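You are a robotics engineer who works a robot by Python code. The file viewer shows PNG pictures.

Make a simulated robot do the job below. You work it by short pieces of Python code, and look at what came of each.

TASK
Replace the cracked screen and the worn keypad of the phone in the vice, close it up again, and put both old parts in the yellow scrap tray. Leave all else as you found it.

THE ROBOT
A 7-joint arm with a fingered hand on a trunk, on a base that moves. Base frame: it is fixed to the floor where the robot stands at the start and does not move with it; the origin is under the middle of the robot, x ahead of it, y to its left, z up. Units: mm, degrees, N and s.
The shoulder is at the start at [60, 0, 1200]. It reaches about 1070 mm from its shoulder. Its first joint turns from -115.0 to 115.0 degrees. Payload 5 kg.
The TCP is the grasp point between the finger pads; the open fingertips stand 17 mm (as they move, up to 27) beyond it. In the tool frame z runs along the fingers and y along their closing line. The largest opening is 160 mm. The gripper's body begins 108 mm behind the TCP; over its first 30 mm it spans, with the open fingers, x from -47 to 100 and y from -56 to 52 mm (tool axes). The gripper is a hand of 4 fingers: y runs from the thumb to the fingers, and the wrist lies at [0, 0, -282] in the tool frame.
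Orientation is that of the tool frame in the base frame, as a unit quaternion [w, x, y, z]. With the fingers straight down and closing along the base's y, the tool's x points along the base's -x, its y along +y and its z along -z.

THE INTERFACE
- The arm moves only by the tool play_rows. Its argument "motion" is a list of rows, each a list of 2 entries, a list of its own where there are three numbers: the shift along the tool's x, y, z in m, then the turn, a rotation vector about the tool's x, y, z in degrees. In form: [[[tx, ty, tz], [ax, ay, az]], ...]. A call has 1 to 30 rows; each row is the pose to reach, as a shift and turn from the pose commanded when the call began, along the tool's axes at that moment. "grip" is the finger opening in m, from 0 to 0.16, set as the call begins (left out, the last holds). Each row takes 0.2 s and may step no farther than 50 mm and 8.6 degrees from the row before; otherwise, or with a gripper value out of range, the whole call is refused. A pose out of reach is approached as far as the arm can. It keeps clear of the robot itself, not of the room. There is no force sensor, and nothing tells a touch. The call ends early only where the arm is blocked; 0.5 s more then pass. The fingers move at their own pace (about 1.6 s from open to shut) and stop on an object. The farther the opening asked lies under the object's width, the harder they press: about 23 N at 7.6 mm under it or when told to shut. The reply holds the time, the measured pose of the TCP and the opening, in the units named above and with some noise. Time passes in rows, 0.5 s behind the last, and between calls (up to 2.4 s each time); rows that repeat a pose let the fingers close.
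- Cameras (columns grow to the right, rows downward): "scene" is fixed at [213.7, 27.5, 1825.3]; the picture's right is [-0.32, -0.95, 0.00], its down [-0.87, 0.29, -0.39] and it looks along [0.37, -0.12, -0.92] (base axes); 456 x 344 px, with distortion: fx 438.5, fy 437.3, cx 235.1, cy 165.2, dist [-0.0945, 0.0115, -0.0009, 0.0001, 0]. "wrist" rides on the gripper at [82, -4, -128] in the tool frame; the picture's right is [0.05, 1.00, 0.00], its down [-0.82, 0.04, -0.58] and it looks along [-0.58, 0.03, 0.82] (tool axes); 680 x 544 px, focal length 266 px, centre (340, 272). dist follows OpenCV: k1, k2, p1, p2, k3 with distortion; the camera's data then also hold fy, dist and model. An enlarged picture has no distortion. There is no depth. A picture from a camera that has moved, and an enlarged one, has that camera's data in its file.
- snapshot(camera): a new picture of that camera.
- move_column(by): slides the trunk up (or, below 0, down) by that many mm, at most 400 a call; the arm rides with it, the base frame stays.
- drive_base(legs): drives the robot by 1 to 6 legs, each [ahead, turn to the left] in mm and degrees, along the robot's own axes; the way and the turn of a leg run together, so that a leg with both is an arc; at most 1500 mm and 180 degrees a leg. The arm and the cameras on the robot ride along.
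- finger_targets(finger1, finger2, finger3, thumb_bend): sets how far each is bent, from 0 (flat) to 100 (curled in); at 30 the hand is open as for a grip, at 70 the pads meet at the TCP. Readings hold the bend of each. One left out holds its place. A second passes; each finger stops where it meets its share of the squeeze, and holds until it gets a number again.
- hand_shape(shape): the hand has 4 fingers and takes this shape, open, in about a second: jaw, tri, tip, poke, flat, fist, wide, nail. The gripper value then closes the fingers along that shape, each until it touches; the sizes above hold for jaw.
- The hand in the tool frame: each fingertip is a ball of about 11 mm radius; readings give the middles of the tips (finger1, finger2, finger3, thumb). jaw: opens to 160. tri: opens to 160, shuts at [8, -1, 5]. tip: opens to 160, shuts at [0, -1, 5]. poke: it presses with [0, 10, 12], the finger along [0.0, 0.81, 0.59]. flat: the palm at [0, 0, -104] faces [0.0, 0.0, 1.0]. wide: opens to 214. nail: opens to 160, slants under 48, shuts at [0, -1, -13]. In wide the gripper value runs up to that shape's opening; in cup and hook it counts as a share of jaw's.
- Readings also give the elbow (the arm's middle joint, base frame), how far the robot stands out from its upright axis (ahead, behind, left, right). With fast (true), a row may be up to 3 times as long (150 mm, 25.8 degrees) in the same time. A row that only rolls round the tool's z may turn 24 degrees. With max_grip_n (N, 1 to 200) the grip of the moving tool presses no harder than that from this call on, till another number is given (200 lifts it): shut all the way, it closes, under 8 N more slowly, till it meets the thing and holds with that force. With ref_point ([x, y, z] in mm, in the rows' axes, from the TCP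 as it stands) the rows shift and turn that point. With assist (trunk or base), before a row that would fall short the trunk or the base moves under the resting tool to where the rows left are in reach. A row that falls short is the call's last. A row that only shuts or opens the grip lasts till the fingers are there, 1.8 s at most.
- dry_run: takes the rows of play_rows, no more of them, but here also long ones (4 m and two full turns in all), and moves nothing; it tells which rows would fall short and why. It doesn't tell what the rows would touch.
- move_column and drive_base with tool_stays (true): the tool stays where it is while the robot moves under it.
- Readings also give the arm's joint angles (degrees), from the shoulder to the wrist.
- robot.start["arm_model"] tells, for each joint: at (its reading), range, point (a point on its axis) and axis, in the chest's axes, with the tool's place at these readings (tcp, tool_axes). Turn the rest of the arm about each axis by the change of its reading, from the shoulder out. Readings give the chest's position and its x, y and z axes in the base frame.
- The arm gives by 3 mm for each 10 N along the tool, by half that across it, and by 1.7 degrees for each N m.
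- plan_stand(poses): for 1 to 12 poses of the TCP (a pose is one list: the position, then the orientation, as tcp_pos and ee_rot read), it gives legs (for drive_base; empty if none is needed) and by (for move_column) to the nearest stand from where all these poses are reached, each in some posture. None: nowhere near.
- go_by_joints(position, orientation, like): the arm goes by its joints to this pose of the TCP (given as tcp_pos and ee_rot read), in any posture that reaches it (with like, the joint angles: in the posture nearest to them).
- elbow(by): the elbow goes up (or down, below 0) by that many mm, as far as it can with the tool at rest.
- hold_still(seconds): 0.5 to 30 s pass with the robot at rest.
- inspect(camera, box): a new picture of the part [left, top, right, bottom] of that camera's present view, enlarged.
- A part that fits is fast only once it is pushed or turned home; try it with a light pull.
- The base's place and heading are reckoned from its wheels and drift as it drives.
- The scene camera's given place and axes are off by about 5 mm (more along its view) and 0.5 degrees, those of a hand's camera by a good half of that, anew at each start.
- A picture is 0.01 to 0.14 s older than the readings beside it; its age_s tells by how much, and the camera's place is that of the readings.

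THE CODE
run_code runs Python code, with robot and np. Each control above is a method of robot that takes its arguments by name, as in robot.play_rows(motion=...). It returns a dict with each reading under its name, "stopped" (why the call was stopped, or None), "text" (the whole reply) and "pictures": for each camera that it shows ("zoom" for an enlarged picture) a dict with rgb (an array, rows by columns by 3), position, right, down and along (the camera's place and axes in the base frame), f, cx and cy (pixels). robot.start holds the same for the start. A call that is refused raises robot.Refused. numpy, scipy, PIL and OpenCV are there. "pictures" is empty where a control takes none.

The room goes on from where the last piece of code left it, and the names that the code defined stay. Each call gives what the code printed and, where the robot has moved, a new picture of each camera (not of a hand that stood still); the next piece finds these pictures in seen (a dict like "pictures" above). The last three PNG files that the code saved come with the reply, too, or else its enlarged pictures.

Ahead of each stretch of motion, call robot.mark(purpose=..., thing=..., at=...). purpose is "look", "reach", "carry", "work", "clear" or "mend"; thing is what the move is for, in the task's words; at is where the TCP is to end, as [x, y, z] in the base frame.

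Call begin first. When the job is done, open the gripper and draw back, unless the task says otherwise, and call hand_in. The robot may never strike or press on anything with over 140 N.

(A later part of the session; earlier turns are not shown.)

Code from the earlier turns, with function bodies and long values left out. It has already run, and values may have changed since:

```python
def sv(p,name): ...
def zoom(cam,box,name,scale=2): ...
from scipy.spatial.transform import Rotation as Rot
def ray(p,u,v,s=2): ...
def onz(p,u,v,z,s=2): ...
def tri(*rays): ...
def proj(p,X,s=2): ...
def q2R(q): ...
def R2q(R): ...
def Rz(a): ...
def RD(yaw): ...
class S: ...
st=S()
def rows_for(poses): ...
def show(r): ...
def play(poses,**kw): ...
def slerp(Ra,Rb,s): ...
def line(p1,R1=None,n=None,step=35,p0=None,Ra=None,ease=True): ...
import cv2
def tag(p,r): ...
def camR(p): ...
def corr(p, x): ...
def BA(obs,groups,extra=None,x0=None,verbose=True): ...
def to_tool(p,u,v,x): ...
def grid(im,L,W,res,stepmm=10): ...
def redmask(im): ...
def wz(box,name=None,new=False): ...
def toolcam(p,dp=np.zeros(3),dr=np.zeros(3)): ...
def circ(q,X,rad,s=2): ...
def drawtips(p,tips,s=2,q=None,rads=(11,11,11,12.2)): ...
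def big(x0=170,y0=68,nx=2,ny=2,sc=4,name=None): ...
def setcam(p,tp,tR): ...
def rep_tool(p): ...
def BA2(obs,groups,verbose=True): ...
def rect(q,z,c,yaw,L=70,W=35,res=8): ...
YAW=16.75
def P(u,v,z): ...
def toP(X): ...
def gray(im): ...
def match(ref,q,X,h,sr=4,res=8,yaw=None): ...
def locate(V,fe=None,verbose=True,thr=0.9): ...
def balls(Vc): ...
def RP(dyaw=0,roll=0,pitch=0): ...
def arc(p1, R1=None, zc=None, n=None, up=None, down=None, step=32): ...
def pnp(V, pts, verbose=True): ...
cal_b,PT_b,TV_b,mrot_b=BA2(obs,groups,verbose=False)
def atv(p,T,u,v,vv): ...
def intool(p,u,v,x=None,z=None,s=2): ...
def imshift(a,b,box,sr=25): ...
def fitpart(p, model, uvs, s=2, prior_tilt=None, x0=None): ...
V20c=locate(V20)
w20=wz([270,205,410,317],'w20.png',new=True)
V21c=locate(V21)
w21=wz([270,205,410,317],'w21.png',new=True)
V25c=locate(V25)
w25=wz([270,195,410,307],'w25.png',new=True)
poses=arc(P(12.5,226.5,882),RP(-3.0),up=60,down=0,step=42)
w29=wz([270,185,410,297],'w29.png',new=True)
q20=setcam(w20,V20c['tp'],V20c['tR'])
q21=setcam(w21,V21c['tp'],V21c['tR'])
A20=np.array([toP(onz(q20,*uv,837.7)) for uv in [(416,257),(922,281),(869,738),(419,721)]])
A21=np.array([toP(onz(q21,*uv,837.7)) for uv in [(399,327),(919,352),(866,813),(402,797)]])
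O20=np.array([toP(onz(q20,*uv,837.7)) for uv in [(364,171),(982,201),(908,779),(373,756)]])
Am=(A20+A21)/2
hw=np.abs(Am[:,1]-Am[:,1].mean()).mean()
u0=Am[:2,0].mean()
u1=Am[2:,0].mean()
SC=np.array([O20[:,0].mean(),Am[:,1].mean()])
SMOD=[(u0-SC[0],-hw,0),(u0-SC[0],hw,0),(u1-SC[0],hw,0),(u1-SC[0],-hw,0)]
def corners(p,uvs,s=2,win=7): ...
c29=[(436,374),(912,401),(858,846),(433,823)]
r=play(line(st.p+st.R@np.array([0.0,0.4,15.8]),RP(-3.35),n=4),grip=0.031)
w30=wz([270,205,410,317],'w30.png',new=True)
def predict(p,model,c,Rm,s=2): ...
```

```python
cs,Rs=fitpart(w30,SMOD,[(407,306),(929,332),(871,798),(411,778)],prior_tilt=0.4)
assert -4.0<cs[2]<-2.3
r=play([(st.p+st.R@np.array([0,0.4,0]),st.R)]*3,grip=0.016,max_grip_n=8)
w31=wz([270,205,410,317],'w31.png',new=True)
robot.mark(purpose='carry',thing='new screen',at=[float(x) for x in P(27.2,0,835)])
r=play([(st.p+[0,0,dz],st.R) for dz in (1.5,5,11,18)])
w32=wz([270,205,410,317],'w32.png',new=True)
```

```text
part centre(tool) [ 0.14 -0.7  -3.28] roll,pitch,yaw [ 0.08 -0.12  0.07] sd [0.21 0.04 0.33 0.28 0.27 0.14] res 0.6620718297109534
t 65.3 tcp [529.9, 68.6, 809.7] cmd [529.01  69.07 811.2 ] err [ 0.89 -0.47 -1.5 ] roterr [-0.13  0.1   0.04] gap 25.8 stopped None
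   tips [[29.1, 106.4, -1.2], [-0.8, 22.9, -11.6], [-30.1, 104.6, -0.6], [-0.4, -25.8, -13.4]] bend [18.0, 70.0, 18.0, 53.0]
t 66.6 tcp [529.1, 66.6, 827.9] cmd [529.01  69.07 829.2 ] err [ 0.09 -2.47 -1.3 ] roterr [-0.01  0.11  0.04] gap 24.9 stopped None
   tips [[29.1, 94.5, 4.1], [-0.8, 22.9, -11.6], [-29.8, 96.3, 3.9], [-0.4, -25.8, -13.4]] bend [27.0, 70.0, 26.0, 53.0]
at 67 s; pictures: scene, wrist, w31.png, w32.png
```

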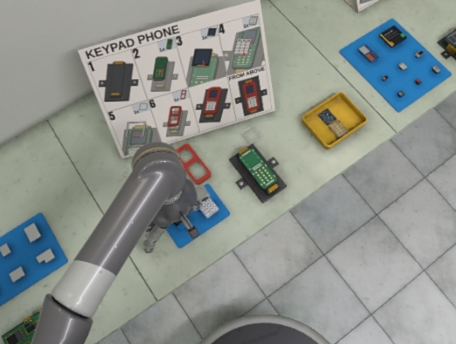

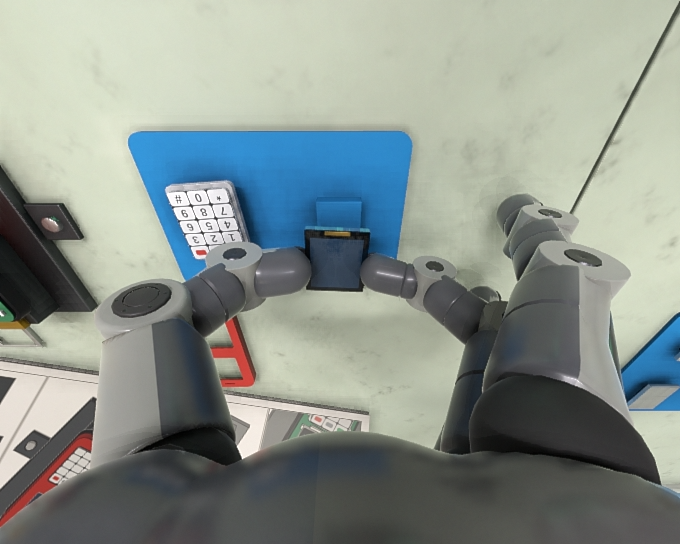

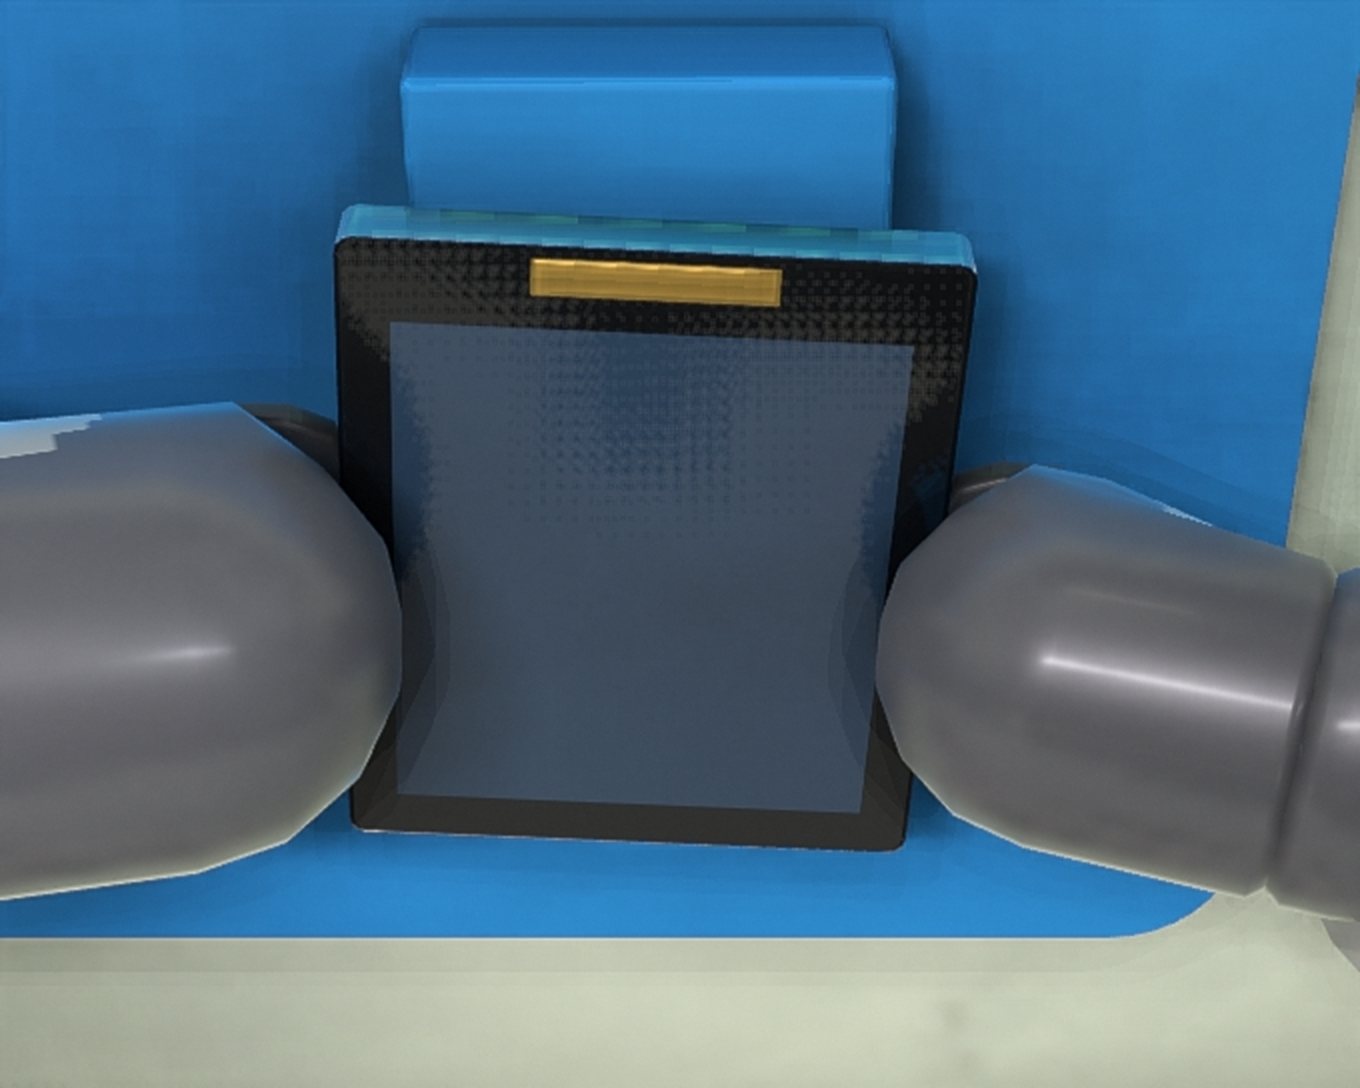

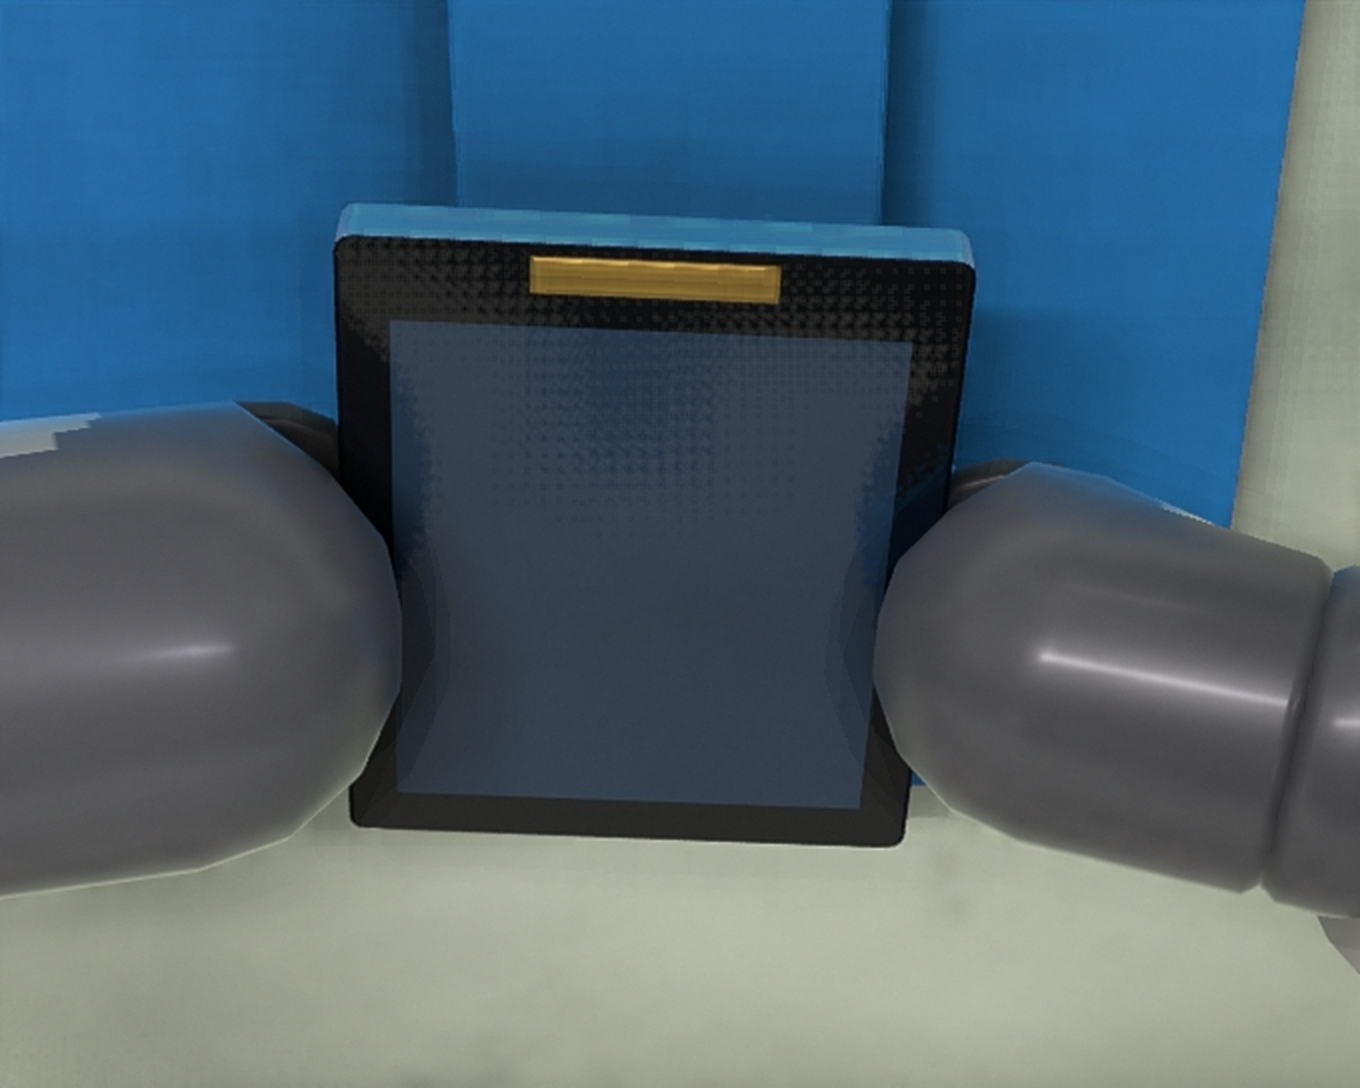

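```python
cs,Rs=fitpart(w32,SMOD,[(390,320),(912,342),(859,808),(397,792)],prior_tilt=1.0)
cs0,Rs0=fitpart(w21,SMOD,[(399,327),(919,352),(866,813),(402,797)],prior_tilt=1.0)
print('old seated centre',toP(V21c['tp']+V21c['tR']@cs0))
poses=arc(P(27.2,0.8,842),RP(),up=45,down=35)
print([tuple(int(x) for x in toP(p)) for p,R in poses])
r=play(poses)
V33=big(170,0,2,3); V33c=locate(V33)
w33=wz([270,205,410,317],'w33.png',new=True)
print(r['joint angles'],r['elbow'])
```

```text
part centre(tool) [-0.4  -1.53 -3.78] roll,pitch,yaw [-0.29 -0.36  0.32] sd [0.23 0.04 0.36 0.37 0.35 0.15] res 0.27800130564992287
part centre(tool) [-0.79 -1.11 -3.86] roll,pitch,yaw [-0.22 -0.06  0.17] sd [0.23 0.04 0.36 0.37 0.34 0.15] res 1.5979433500930327
old seated centre [ 27.37   0.05 837.47]
[(12, 226, 833), (13, 217, 843), (14, 199, 852), (15, 175, 859), (17, 146, 863), (19, 116, 865), (21, 85, 865), (23, 57, 864), (25, 32, 860), (26, 12, 854), (27, 2, 846), (27, 0, 841)]
t 69.5 tcp [608.7, -145.5, 839.2] cmd [ 608.32 -143.6   842.  ] err [ 0.38 -1.9  -2.8 ] roterr [ 0.03 -0.23  0.05] gap 24.9 stopped None
   tips [[29.1, 94.5, 4.1], [-0.8, 22.9, -11.6], [-30.0, 95.9, 4.8], [-0.4, -25.8, -13.4]] bend [27.0, 70.0, 26.0, 53.0]
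located: phone uvz [ 27.32   1.28 839.29] true-cmd [ 0.12  0.48 -2.71] true-rep [-0.23  0.99 -0.11] rot-cmd [ 0.04 -0.05  0.01] n 14 px [0.2 0.5 0.1 0.1 0.1 0.1 2.4 1.7 0.  0.1 0.2 0.  0.6 0.3]
[-35.2, 95.5, -91.0, 98.9, 58.9, 112.0, 153.1] [398.9, 186.7, 1113.9]
at 69 s; pictures: scene, wrist, w33.png
```

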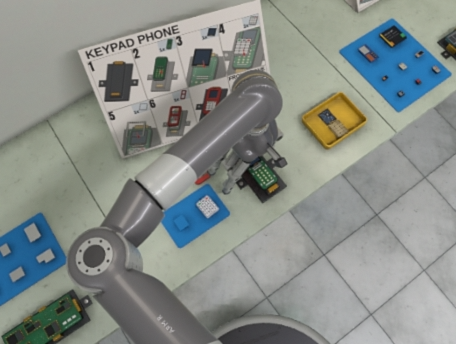

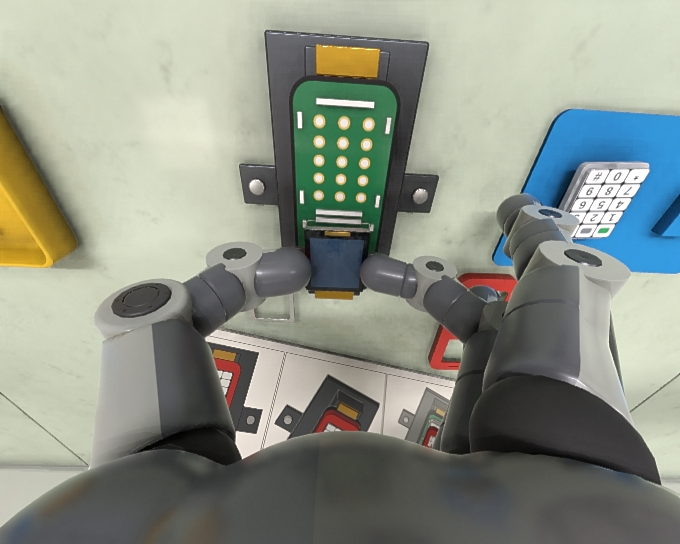

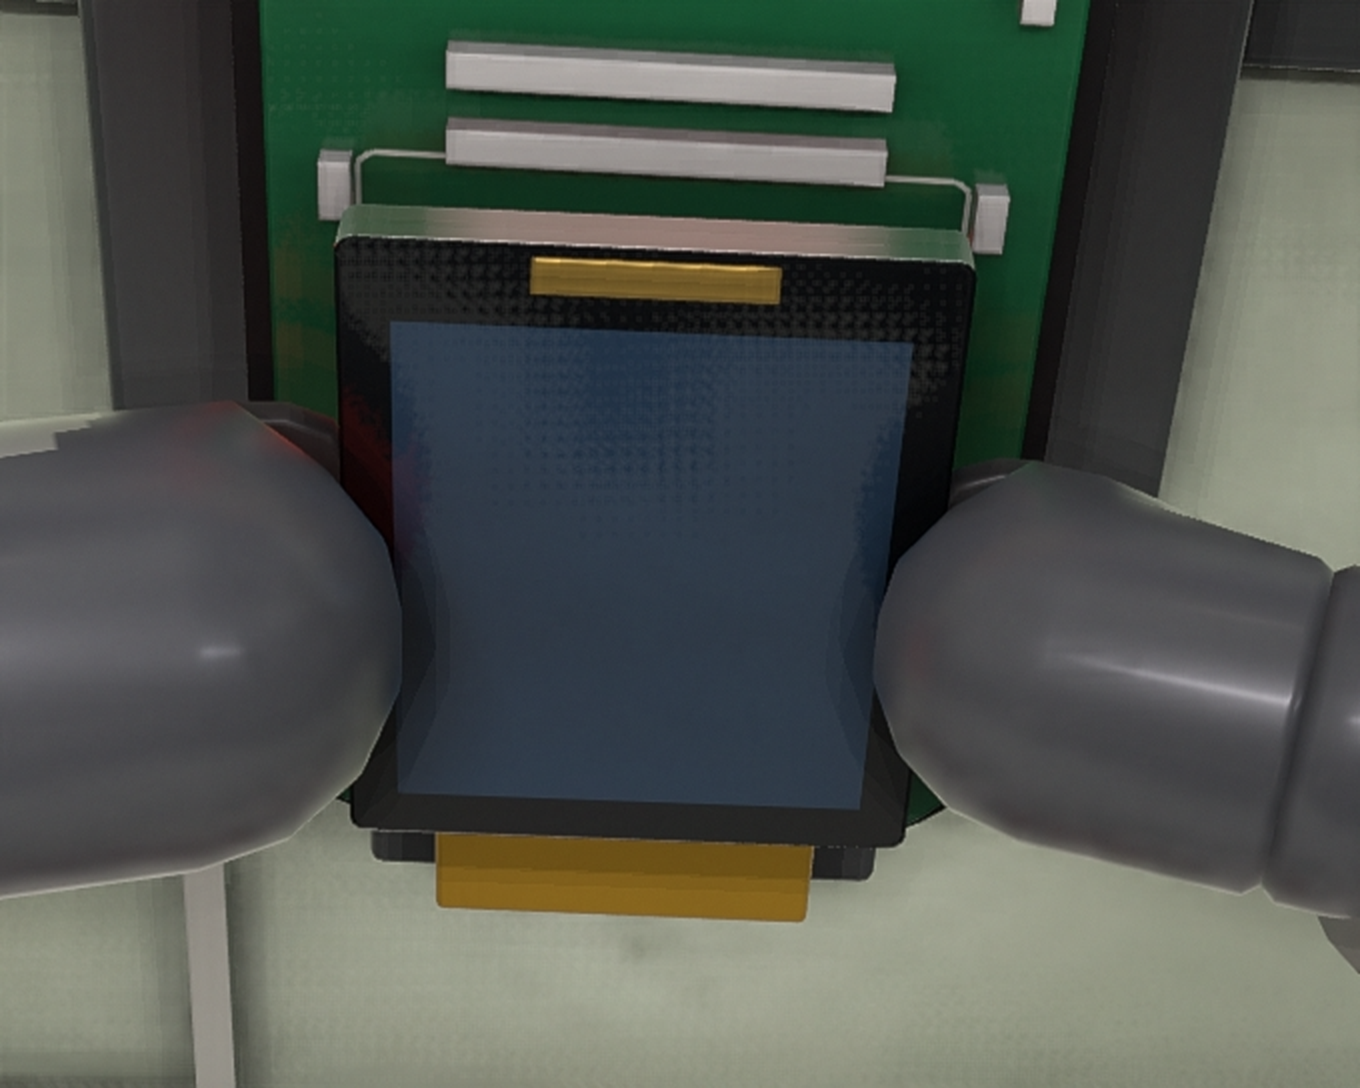

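```python
def dP(du,dv,dz): return st.p+Rz(YAW)@np.array([du,dv,dz],float)
def partP(Vc,c,Rm):
    X=toP(Vc['tp']+Vc['tR']@c); e=Rot.from_matrix(Rz(-YAW)@Vc['tR']@Rm).as_euler('xyz',degrees=True); print('part at',X,'rpy',e); return X,e
r=play([(dP(-0.35,0.3,-1.6),RP(-0.1)),(dP(-0.35,0.3,-2.8),RP(-0.1))])
V34=big(170,0,2,3); V34c=locate(V34); partP(V34c,cs,Rs)
w34=wz([270,205,410,317],'w34.png',new=True); print(imshift(w33,w34,(180,110,480,200)))
```

```text
t 70.1 tcp [609.1, -143.9, 837.0] cmd [ 607.89 -143.41  839.2 ] err [ 1.21 -0.49 -2.2 ] roterr [ 0.03 -0.23  0.15] gap 24.9 stopped None
   tips [[29.1, 94.5, 4.1], [-0.8, 22.9, -11.6], [-30.0, 95.9, 4.8], [-0.4, -25.8, -13.4]] bend [27.0, 70.0, 26.0, 53.0]
located: phone uvz [ 26.16   1.13 837.31] true-cmd [-0.69  0.03 -1.89] true-rep [-1.22  0.47 -0.52] rot-cmd [-0.08 -0.25  0.12] n 14 px [0.2 0.3 0.2 0.2 0.1 0.1 2.1 1.5 0.4 0.2 0.3 0.1 0.7 0.5]
part at [ 26.54  -0.4  841.09] rpy [-0.38 -0.61  0.34]
(0.1, -0.1, 0.99)
at 70 s; pictures: scene, wrist, w34.png
```

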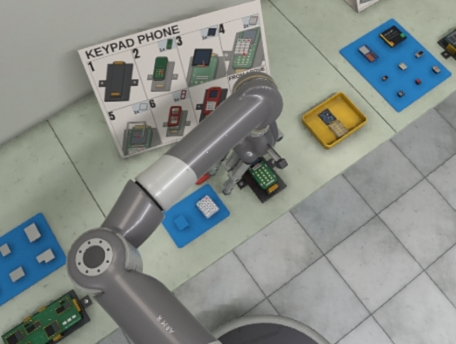

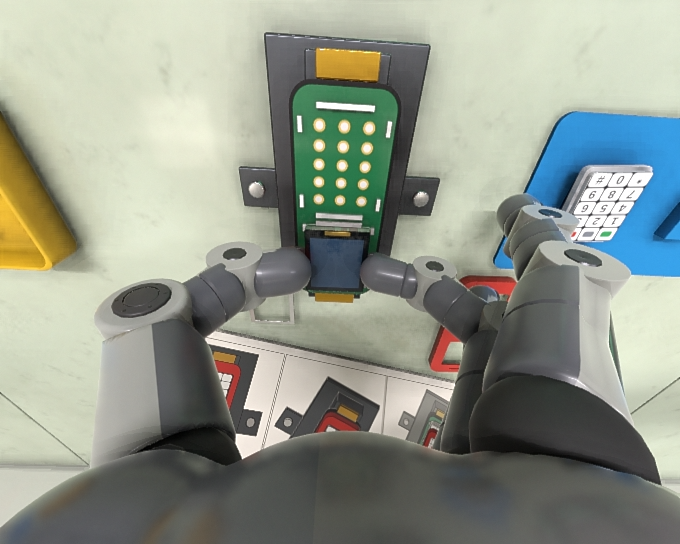

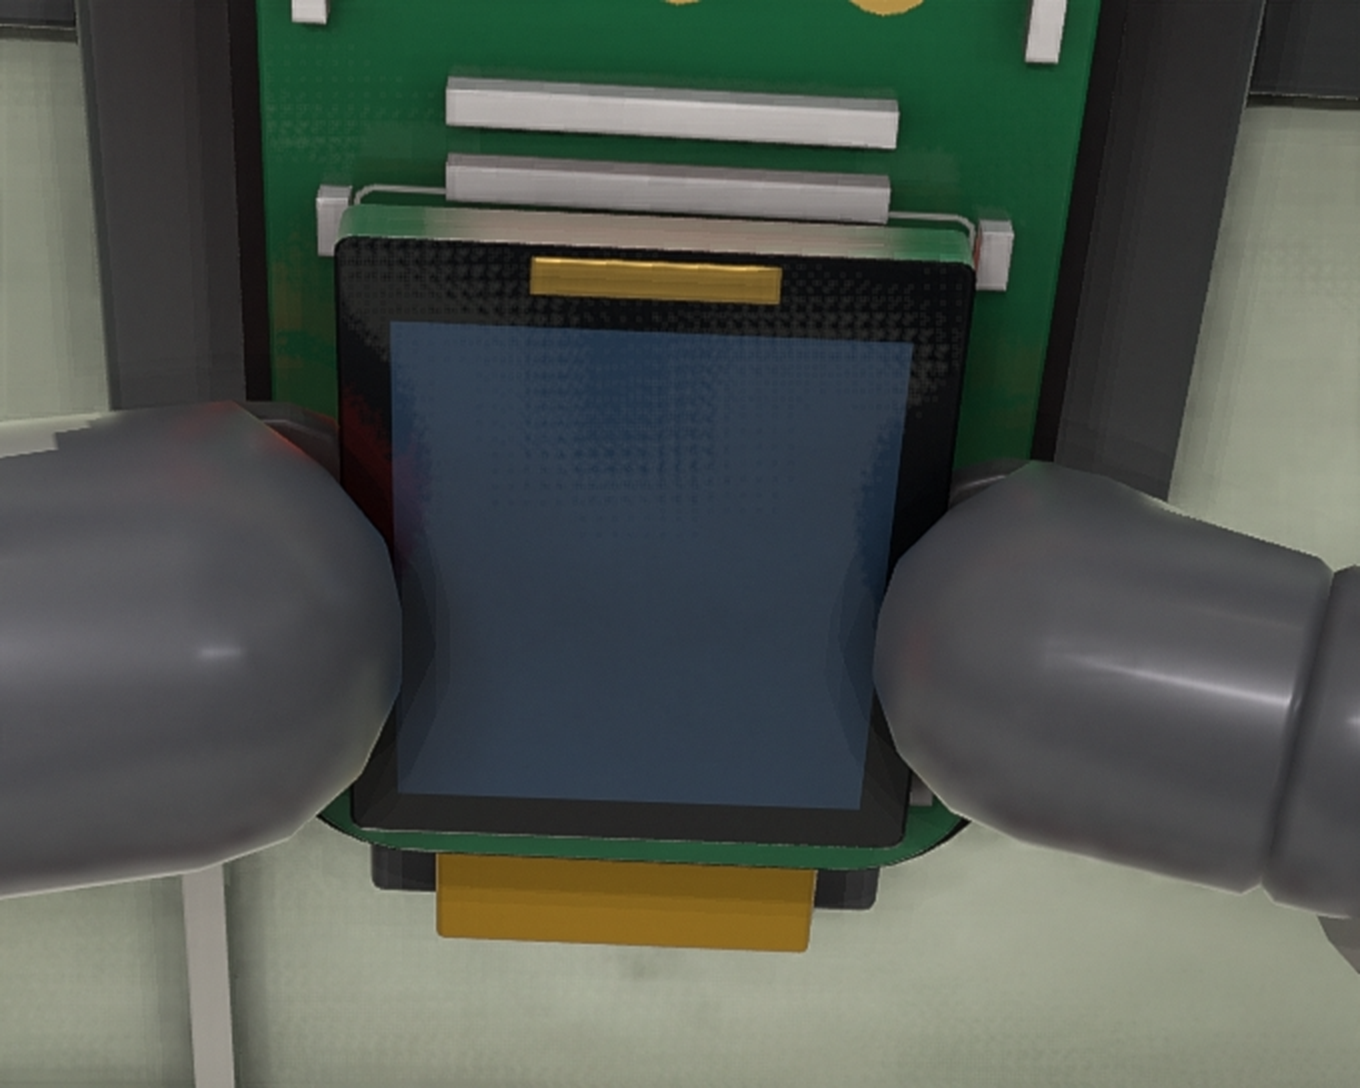

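```python
r=play([(dP(0.7,0.4,-1.2),RP(-0.2))])
V35=big(170,0,2,3); V35c=locate(V35); partP(V35c,cs,Rs)
w35=wz([270,205,410,317],'w35.png',new=True); print(imshift(w33,w35,(180,125,480,200)))
```

```text
t 70.7 tcp [609.0, -143.5, 835.6] cmd [ 608.45 -142.82  838.  ] err [ 0.55 -0.68 -2.4 ] roterr [ 0.03 -0.23  0.25] gap 24.9 stopped None
   tips [[29.1, 94.5, 4.1], [-0.8, 22.9, -11.6], [-30.0, 95.9, 4.8], [-0.4, -25.8, -13.4]] bend [27.0, 70.0, 26.0, 53.0]
located: phone uvz [ 27.07   2.31 835.53] true-cmd [-0.48  0.81 -2.47] true-rep [-0.03 -0.44 -0.63] rot-cmd [-0.09 -0.23  0.2 ] n 14 px [0.1 0.4 0.2 0.  0.1 0.2 2.4 1.6 0.4 0.2 0.3 0.1 0.7 0.5]
part at [ 27.45   0.79 839.31] rpy [-0.38 -0.6   0.32]
(0.0, -0.1, 1.0)
at 71 s; pictures: scene, wrist, w35.png
```

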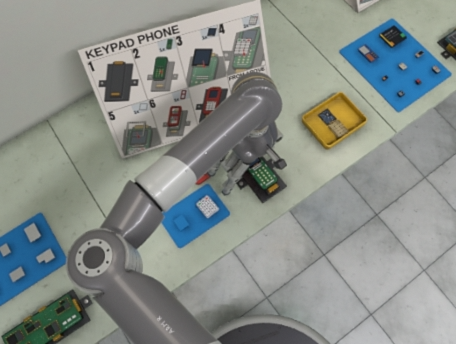

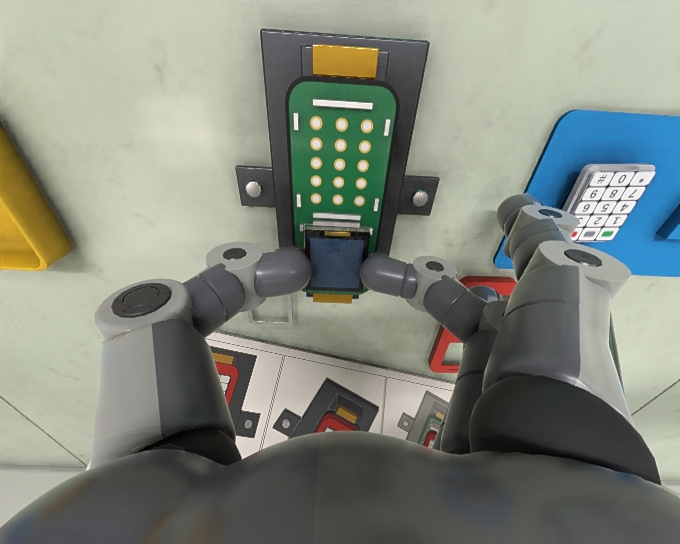

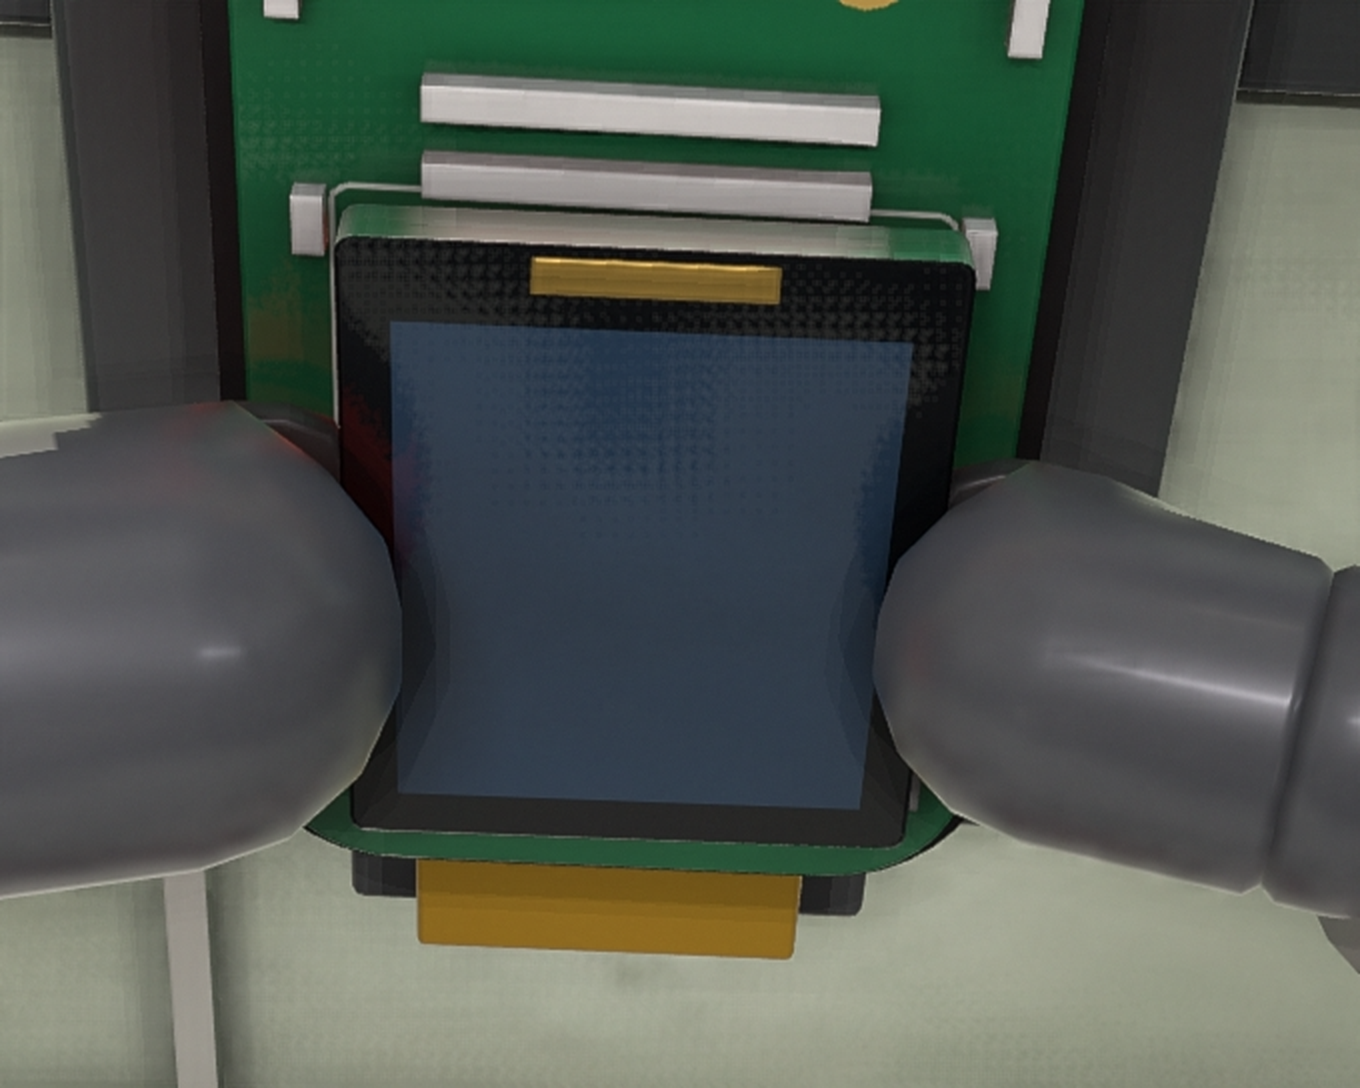

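```python
r=play([(dP(0,-0.6,0),st.R),(dP(0,-0.6,-1.0),st.R),(dP(0,-0.6,-2.0),st.R)])
V36=big(170,0,2,3); V36c=locate(V36); partP(V36c,cs,Rs)
w36=wz([270,205,410,317],'w36.png',new=True); print(imshift(w33,w36,(180,125,480,200)))
```

```text
t 71.5 tcp [608.2, -143.2, 835.2] cmd [ 608.62 -143.4   836.  ] err [-0.42  0.2  -0.8 ] roterr [ 0.03 -0.23  0.25] gap 24.9 stopped None
   tips [[29.1, 94.5, 4.1], [-0.8, 22.9, -11.6], [-30.0, 95.9, 4.8], [-0.4, -25.8, -13.4]] bend [27.0, 70.0, 26.0, 53.0]
located: phone uvz [ 27.31   1.3  834.29] true-cmd [-0.24  0.4  -1.71] true-rep [-1.56 -0.28 -0.93] rot-cmd [-0.07 -0.23  0.22] n 14 px [0.2 0.3 0.1 0.2 0.1 0.2 2.3 1.6 0.3 0.2 0.2 0.1 0.7 0.5]
part at [ 27.7   -0.23 838.07] rpy [-0.36 -0.59  0.34]
(0.1, -0.2, 0.99)
at 72 s; pictures: scene, wrist, w36.png
```

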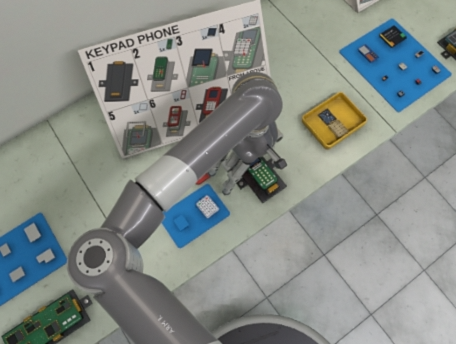

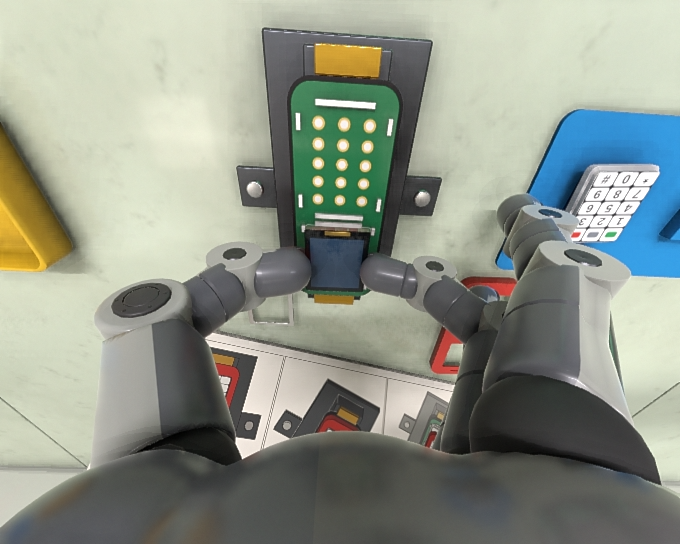

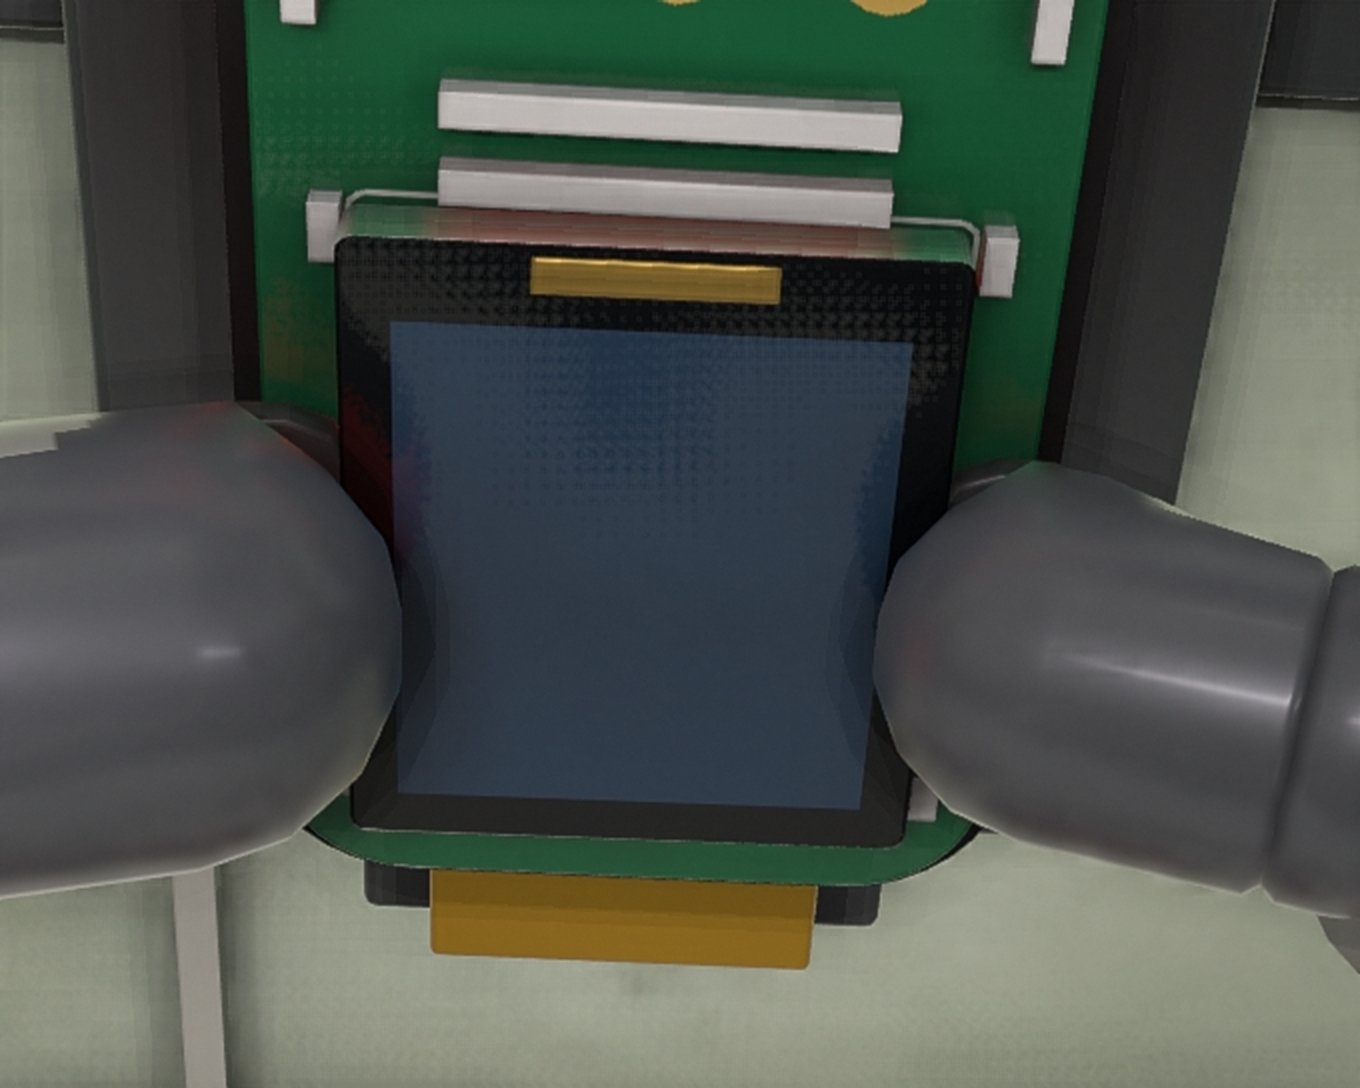

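```python
r=play([(dP(-0.2,0.15,-0.8),st.R),(dP(-0.2,0.15,-1.5),st.R)])
V37=big(170,0,2,3); V37c=locate(V37); partP(V37c,cs,Rs)
w37=wz([270,205,410,317],'w37.png',new=True); print(imshift(w33,w37,(180,125,480,200)))
```

```text
t 72.2 tcp [609.2, -142.5, 833.7] cmd [ 608.39 -143.31  834.5 ] err [ 0.81  0.81 -0.8 ] roterr [ 0.03 -0.23  0.25] gap 25.2 stopped None
   tips [[29.1, 94.5, 4.1], [-0.8, 22.9, -11.6], [-30.0, 95.9, 4.8], [-0.4, -25.8, -13.4]] bend [27.0, 70.0, 26.0, 53.0]
located: phone uvz [ 27.3    1.44 833.56] true-cmd [-0.05  0.39 -0.94] true-rep [-1.61 -0.19 -1.17] rot-cmd [-0.09 -0.23  0.23] n 14 px [0.2 0.3 0.3 0.3 0.1 0.1 2.5 1.7 0.3 0.2 0.4 0.1 0.7 0.5]
part at [ 27.68  -0.08 837.34] rpy [-0.39 -0.59  0.34]
(-0.3, 0.7, 0.98)
at 72 s; pictures: scene, wrist, w37.png
```

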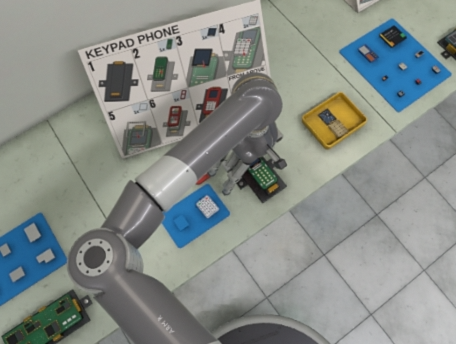

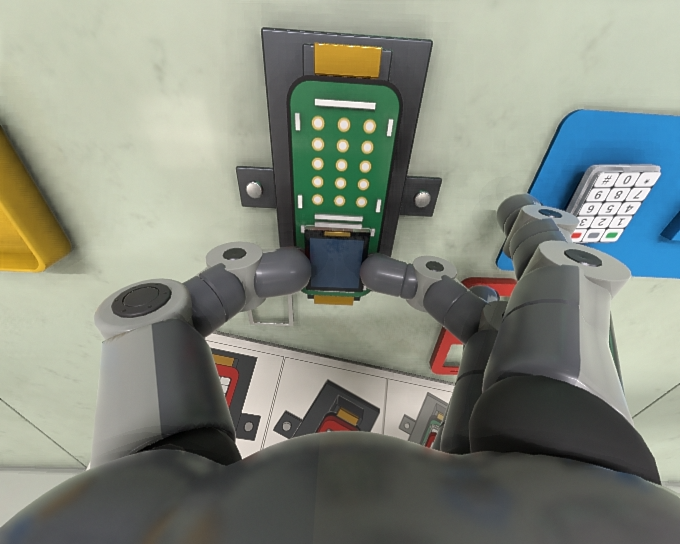

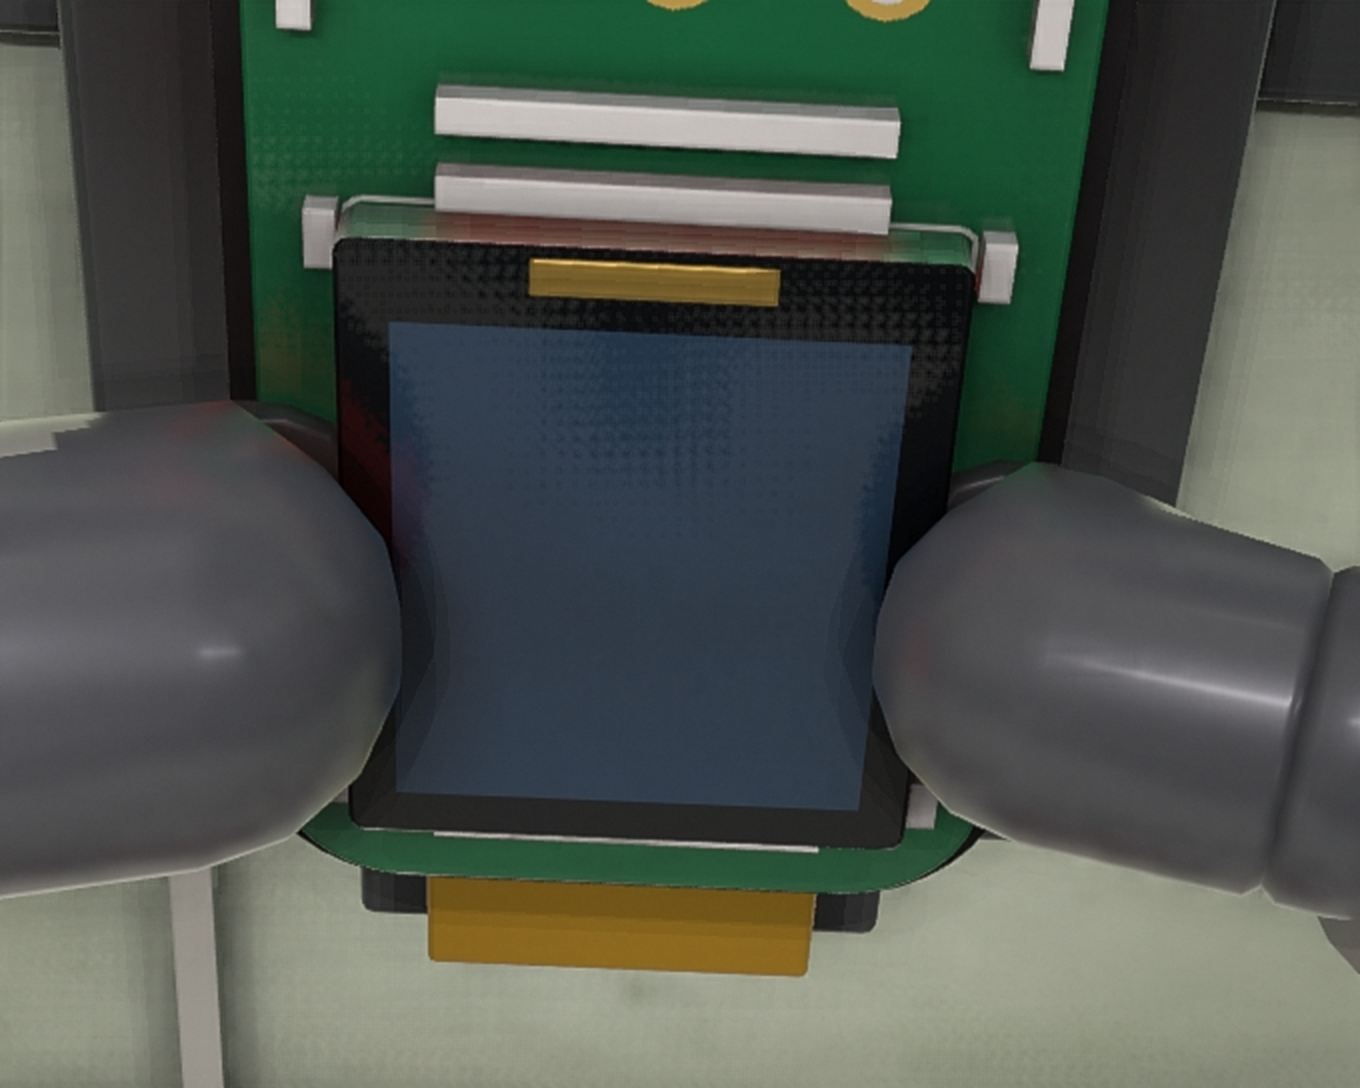

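```python
robot.mark(purpose='clear',thing='new screen',at=[float(x) for x in dP(0,0,14)])
r=play([(dP(0,0,dz),st.R) for dz in (0.3,1.0,3,8,14)],grip=0.037)
V38=big(170,0,2,3); V38c=locate(V38)
w38=wz([270,195,410,307],'w38.png',new=True)
```

```text
t 74.5 tcp [609.6, -146.2, 846.8] cmd [ 608.39 -143.31  848.5 ] err [ 1.21 -2.89 -1.7 ] roterr [ 0.03 -0.23  0.25] gap 37.7 stopped None
   tips [[29.8, 123.1, -14.1], [-0.2, 28.3, -12.0], [-30.3, 124.4, -13.9], [-0.3, -31.4, -14.1]] bend [2.0, 65.0, 2.0, 50.0]
located: phone uvz [ 27.94   0.33 845.95] true-cmd [ 0.59 -0.72 -2.55] true-rep [-0.76  0.85  0.11] rot-cmd [-0.07 -0.27  0.21] n 14 px [0.2 0.1 0.  0.1 0.3 0.1 2.5 1.7 0.3 0.2 0.1 0.  0.3 0.1]
at 75 s; pictures: scene, wrist, w38.png
```

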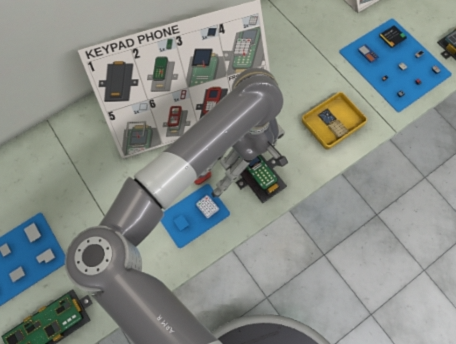

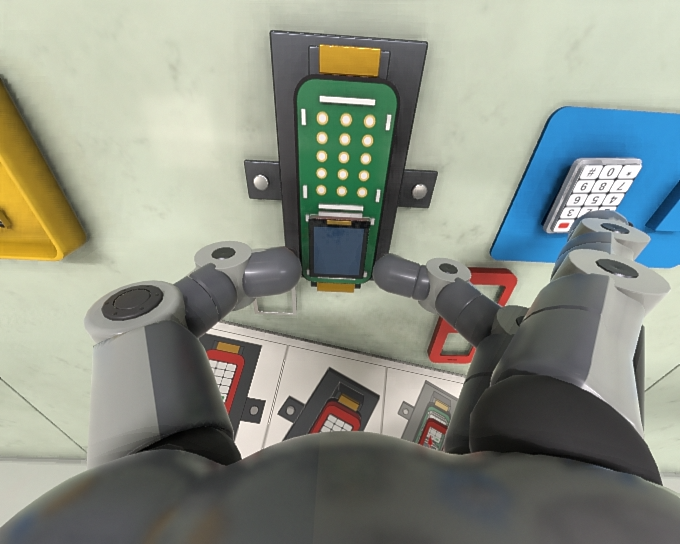

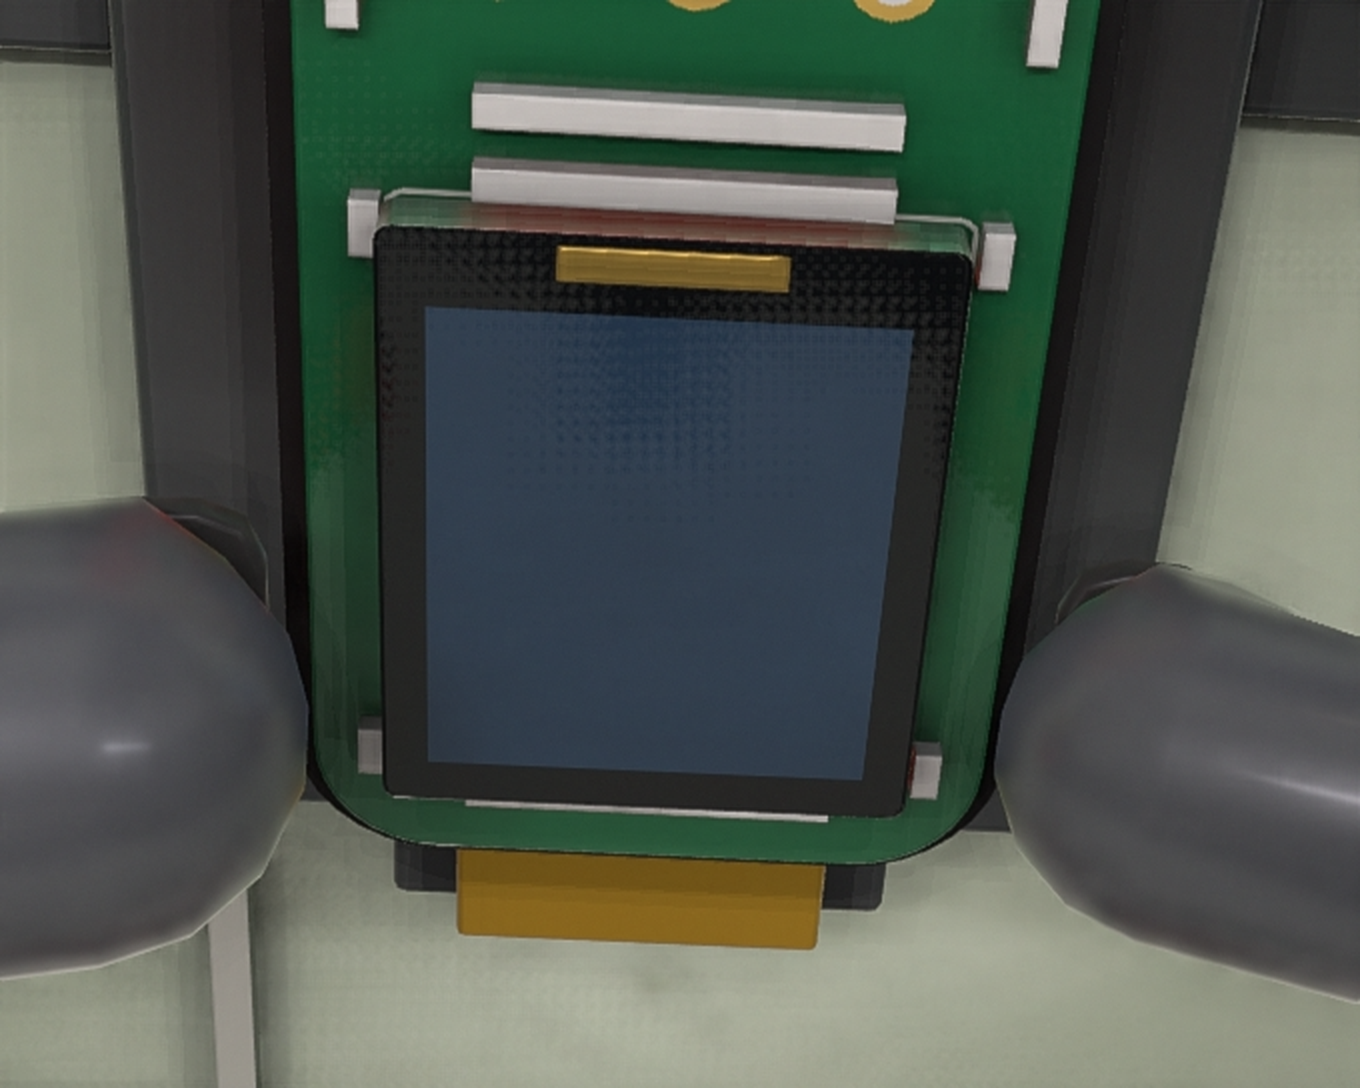

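```python
c_,R_=fitpart(w38,SMOD,[(425,307),(913,331),(863,780),(428,761)],prior_tilt=3); partP(V38c,c_,R_)
KMOD=[(u+23.0,v,0) for u in (-36.3,-28.2,-20.1,-12.0) for v in (-5.4,5.4)]
k25=[(580,482),(789,493),(576,616),(775,627),(572,737),(762,746),(568,848),(751,859)]
def crossings(p,uvs,s=2,rad=15):
    g=gray(p['rgb']); out=[]
    for u,v in uvs:
        c=np.array([u,v])/s
        for it in range(3):
            x0,y0=int(round(c[0]))-rad,int(round(c[1]))-rad
            pt=g[y0:y0+2*rad+1,x0:x0+2*rad+1]; lo,hi=np.percentile(pt,5),np.percentile(pt,70)
            m=np.clip(((lo+hi)/2-pt)/(hi-lo)*4+0.5,0,1)
            yy,xx=np.mgrid[y0:y0+2*rad+1,x0:x0+2*rad+1]+0.5
            w=m*np.exp(-((xx-c[0])**2+(yy-c[1])**2)/(2*6.0**2))
            c=np.array([(w*xx).sum(),(w*yy).sum()])/w.sum()
        out.append(c*s)
    return np.array(out)
k25=crossings(w25,k25); print(k25)
ck0,Rk0=fitpart(w25,KMOD,k25,prior_tilt=0.3); partP(V25c,ck0,Rk0)
g_=(PT_b['green'],PT_b['redk'],PT_b['star'],PT_b['hash']); g_=np.array([toP(x) for x in g_])+[-0.55,0.85,0]; print(g_,g_.mean(0),np.degrees(np.arctan2(*(g_[1]-g_[0])[[0,1]]*[1,-1])))
```

```text
part centre(tool) [ 0.2  -0.63  8.62] roll,pitch,yaw [0.4  0.07 0.32] sd [0.25 0.05 0.43 0.45 0.42 0.16] res 0.3044339425969156
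part at [ 27.78  -0.31 837.32] rpy [ 0.33 -0.2   0.33]
[[582.32 487.01]
 [785.45 497.26]
 [576.92 617.06]
 [772.91 626.55]
 [572.26 736.82]
 [761.29 745.7 ]
 [567.92 849.46]
 [750.55 857.83]]
part centre(tool) [-0.2   0.17 -7.73] roll,pitch,yaw [-0.01  0.01 -0.17] sd [0.3  0.03 0.45 0.27 0.27 0.17] res 0.8529282784552379
part at [-22.83   0.1  842.36] rpy [ 0.19  0.   -0.12]
[[ 11.71 165.5  817.19]
 [ 13.24 143.91 817.19]
 [-20.36 163.34 817.17]
 [-19.73 141.6  817.19]] [ -3.78 153.59 817.19] 4.04340252123327
at 75 s; pictures: none, as the robot has not moved
```

```python
robot.mark(purpose='reach',thing='new keypad',at=[float(x) for x in P(-3.9,154.2,811)])
poses=arc(P(-3.9,154.4,831),RP(3.8),up=20,down=38)
print([tuple(int(x) for x in toP(p)) for p,R in poses])
print(robot.dry_run(motion=rows_for(poses+[(P(-3.9,154.4,810),RP(3.8))]))['text'].split('\n')[0])
r=play(poses)
w39=wz([270,185,410,297],'w39.png',new=True)
```

```text
[(26, 4, 853), (23, 18, 858), (19, 40, 861), (13, 67, 861), (8, 95, 860), (2, 121, 855), (-1, 142, 847), (-3, 153, 836), (-3, 154, 830)]
every row is in reach
t 76.8 tcp [535.8, -6.6, 830.1] cmd [534.27  -5.47 831.  ] err [ 1.53 -1.13 -0.9 ] roterr [-0.38  0.16  0.07] gap 37.7 stopped None
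   tips [[30.0, 124.9, -15.0], [-0.2, 28.3, -12.0], [-29.7, 125.0, -14.3], [-0.3, -31.4, -14.1]] bend [2.0, 65.0, 1.0, 50.0]
at 77 s; pictures: scene, wrist, w39.png
```

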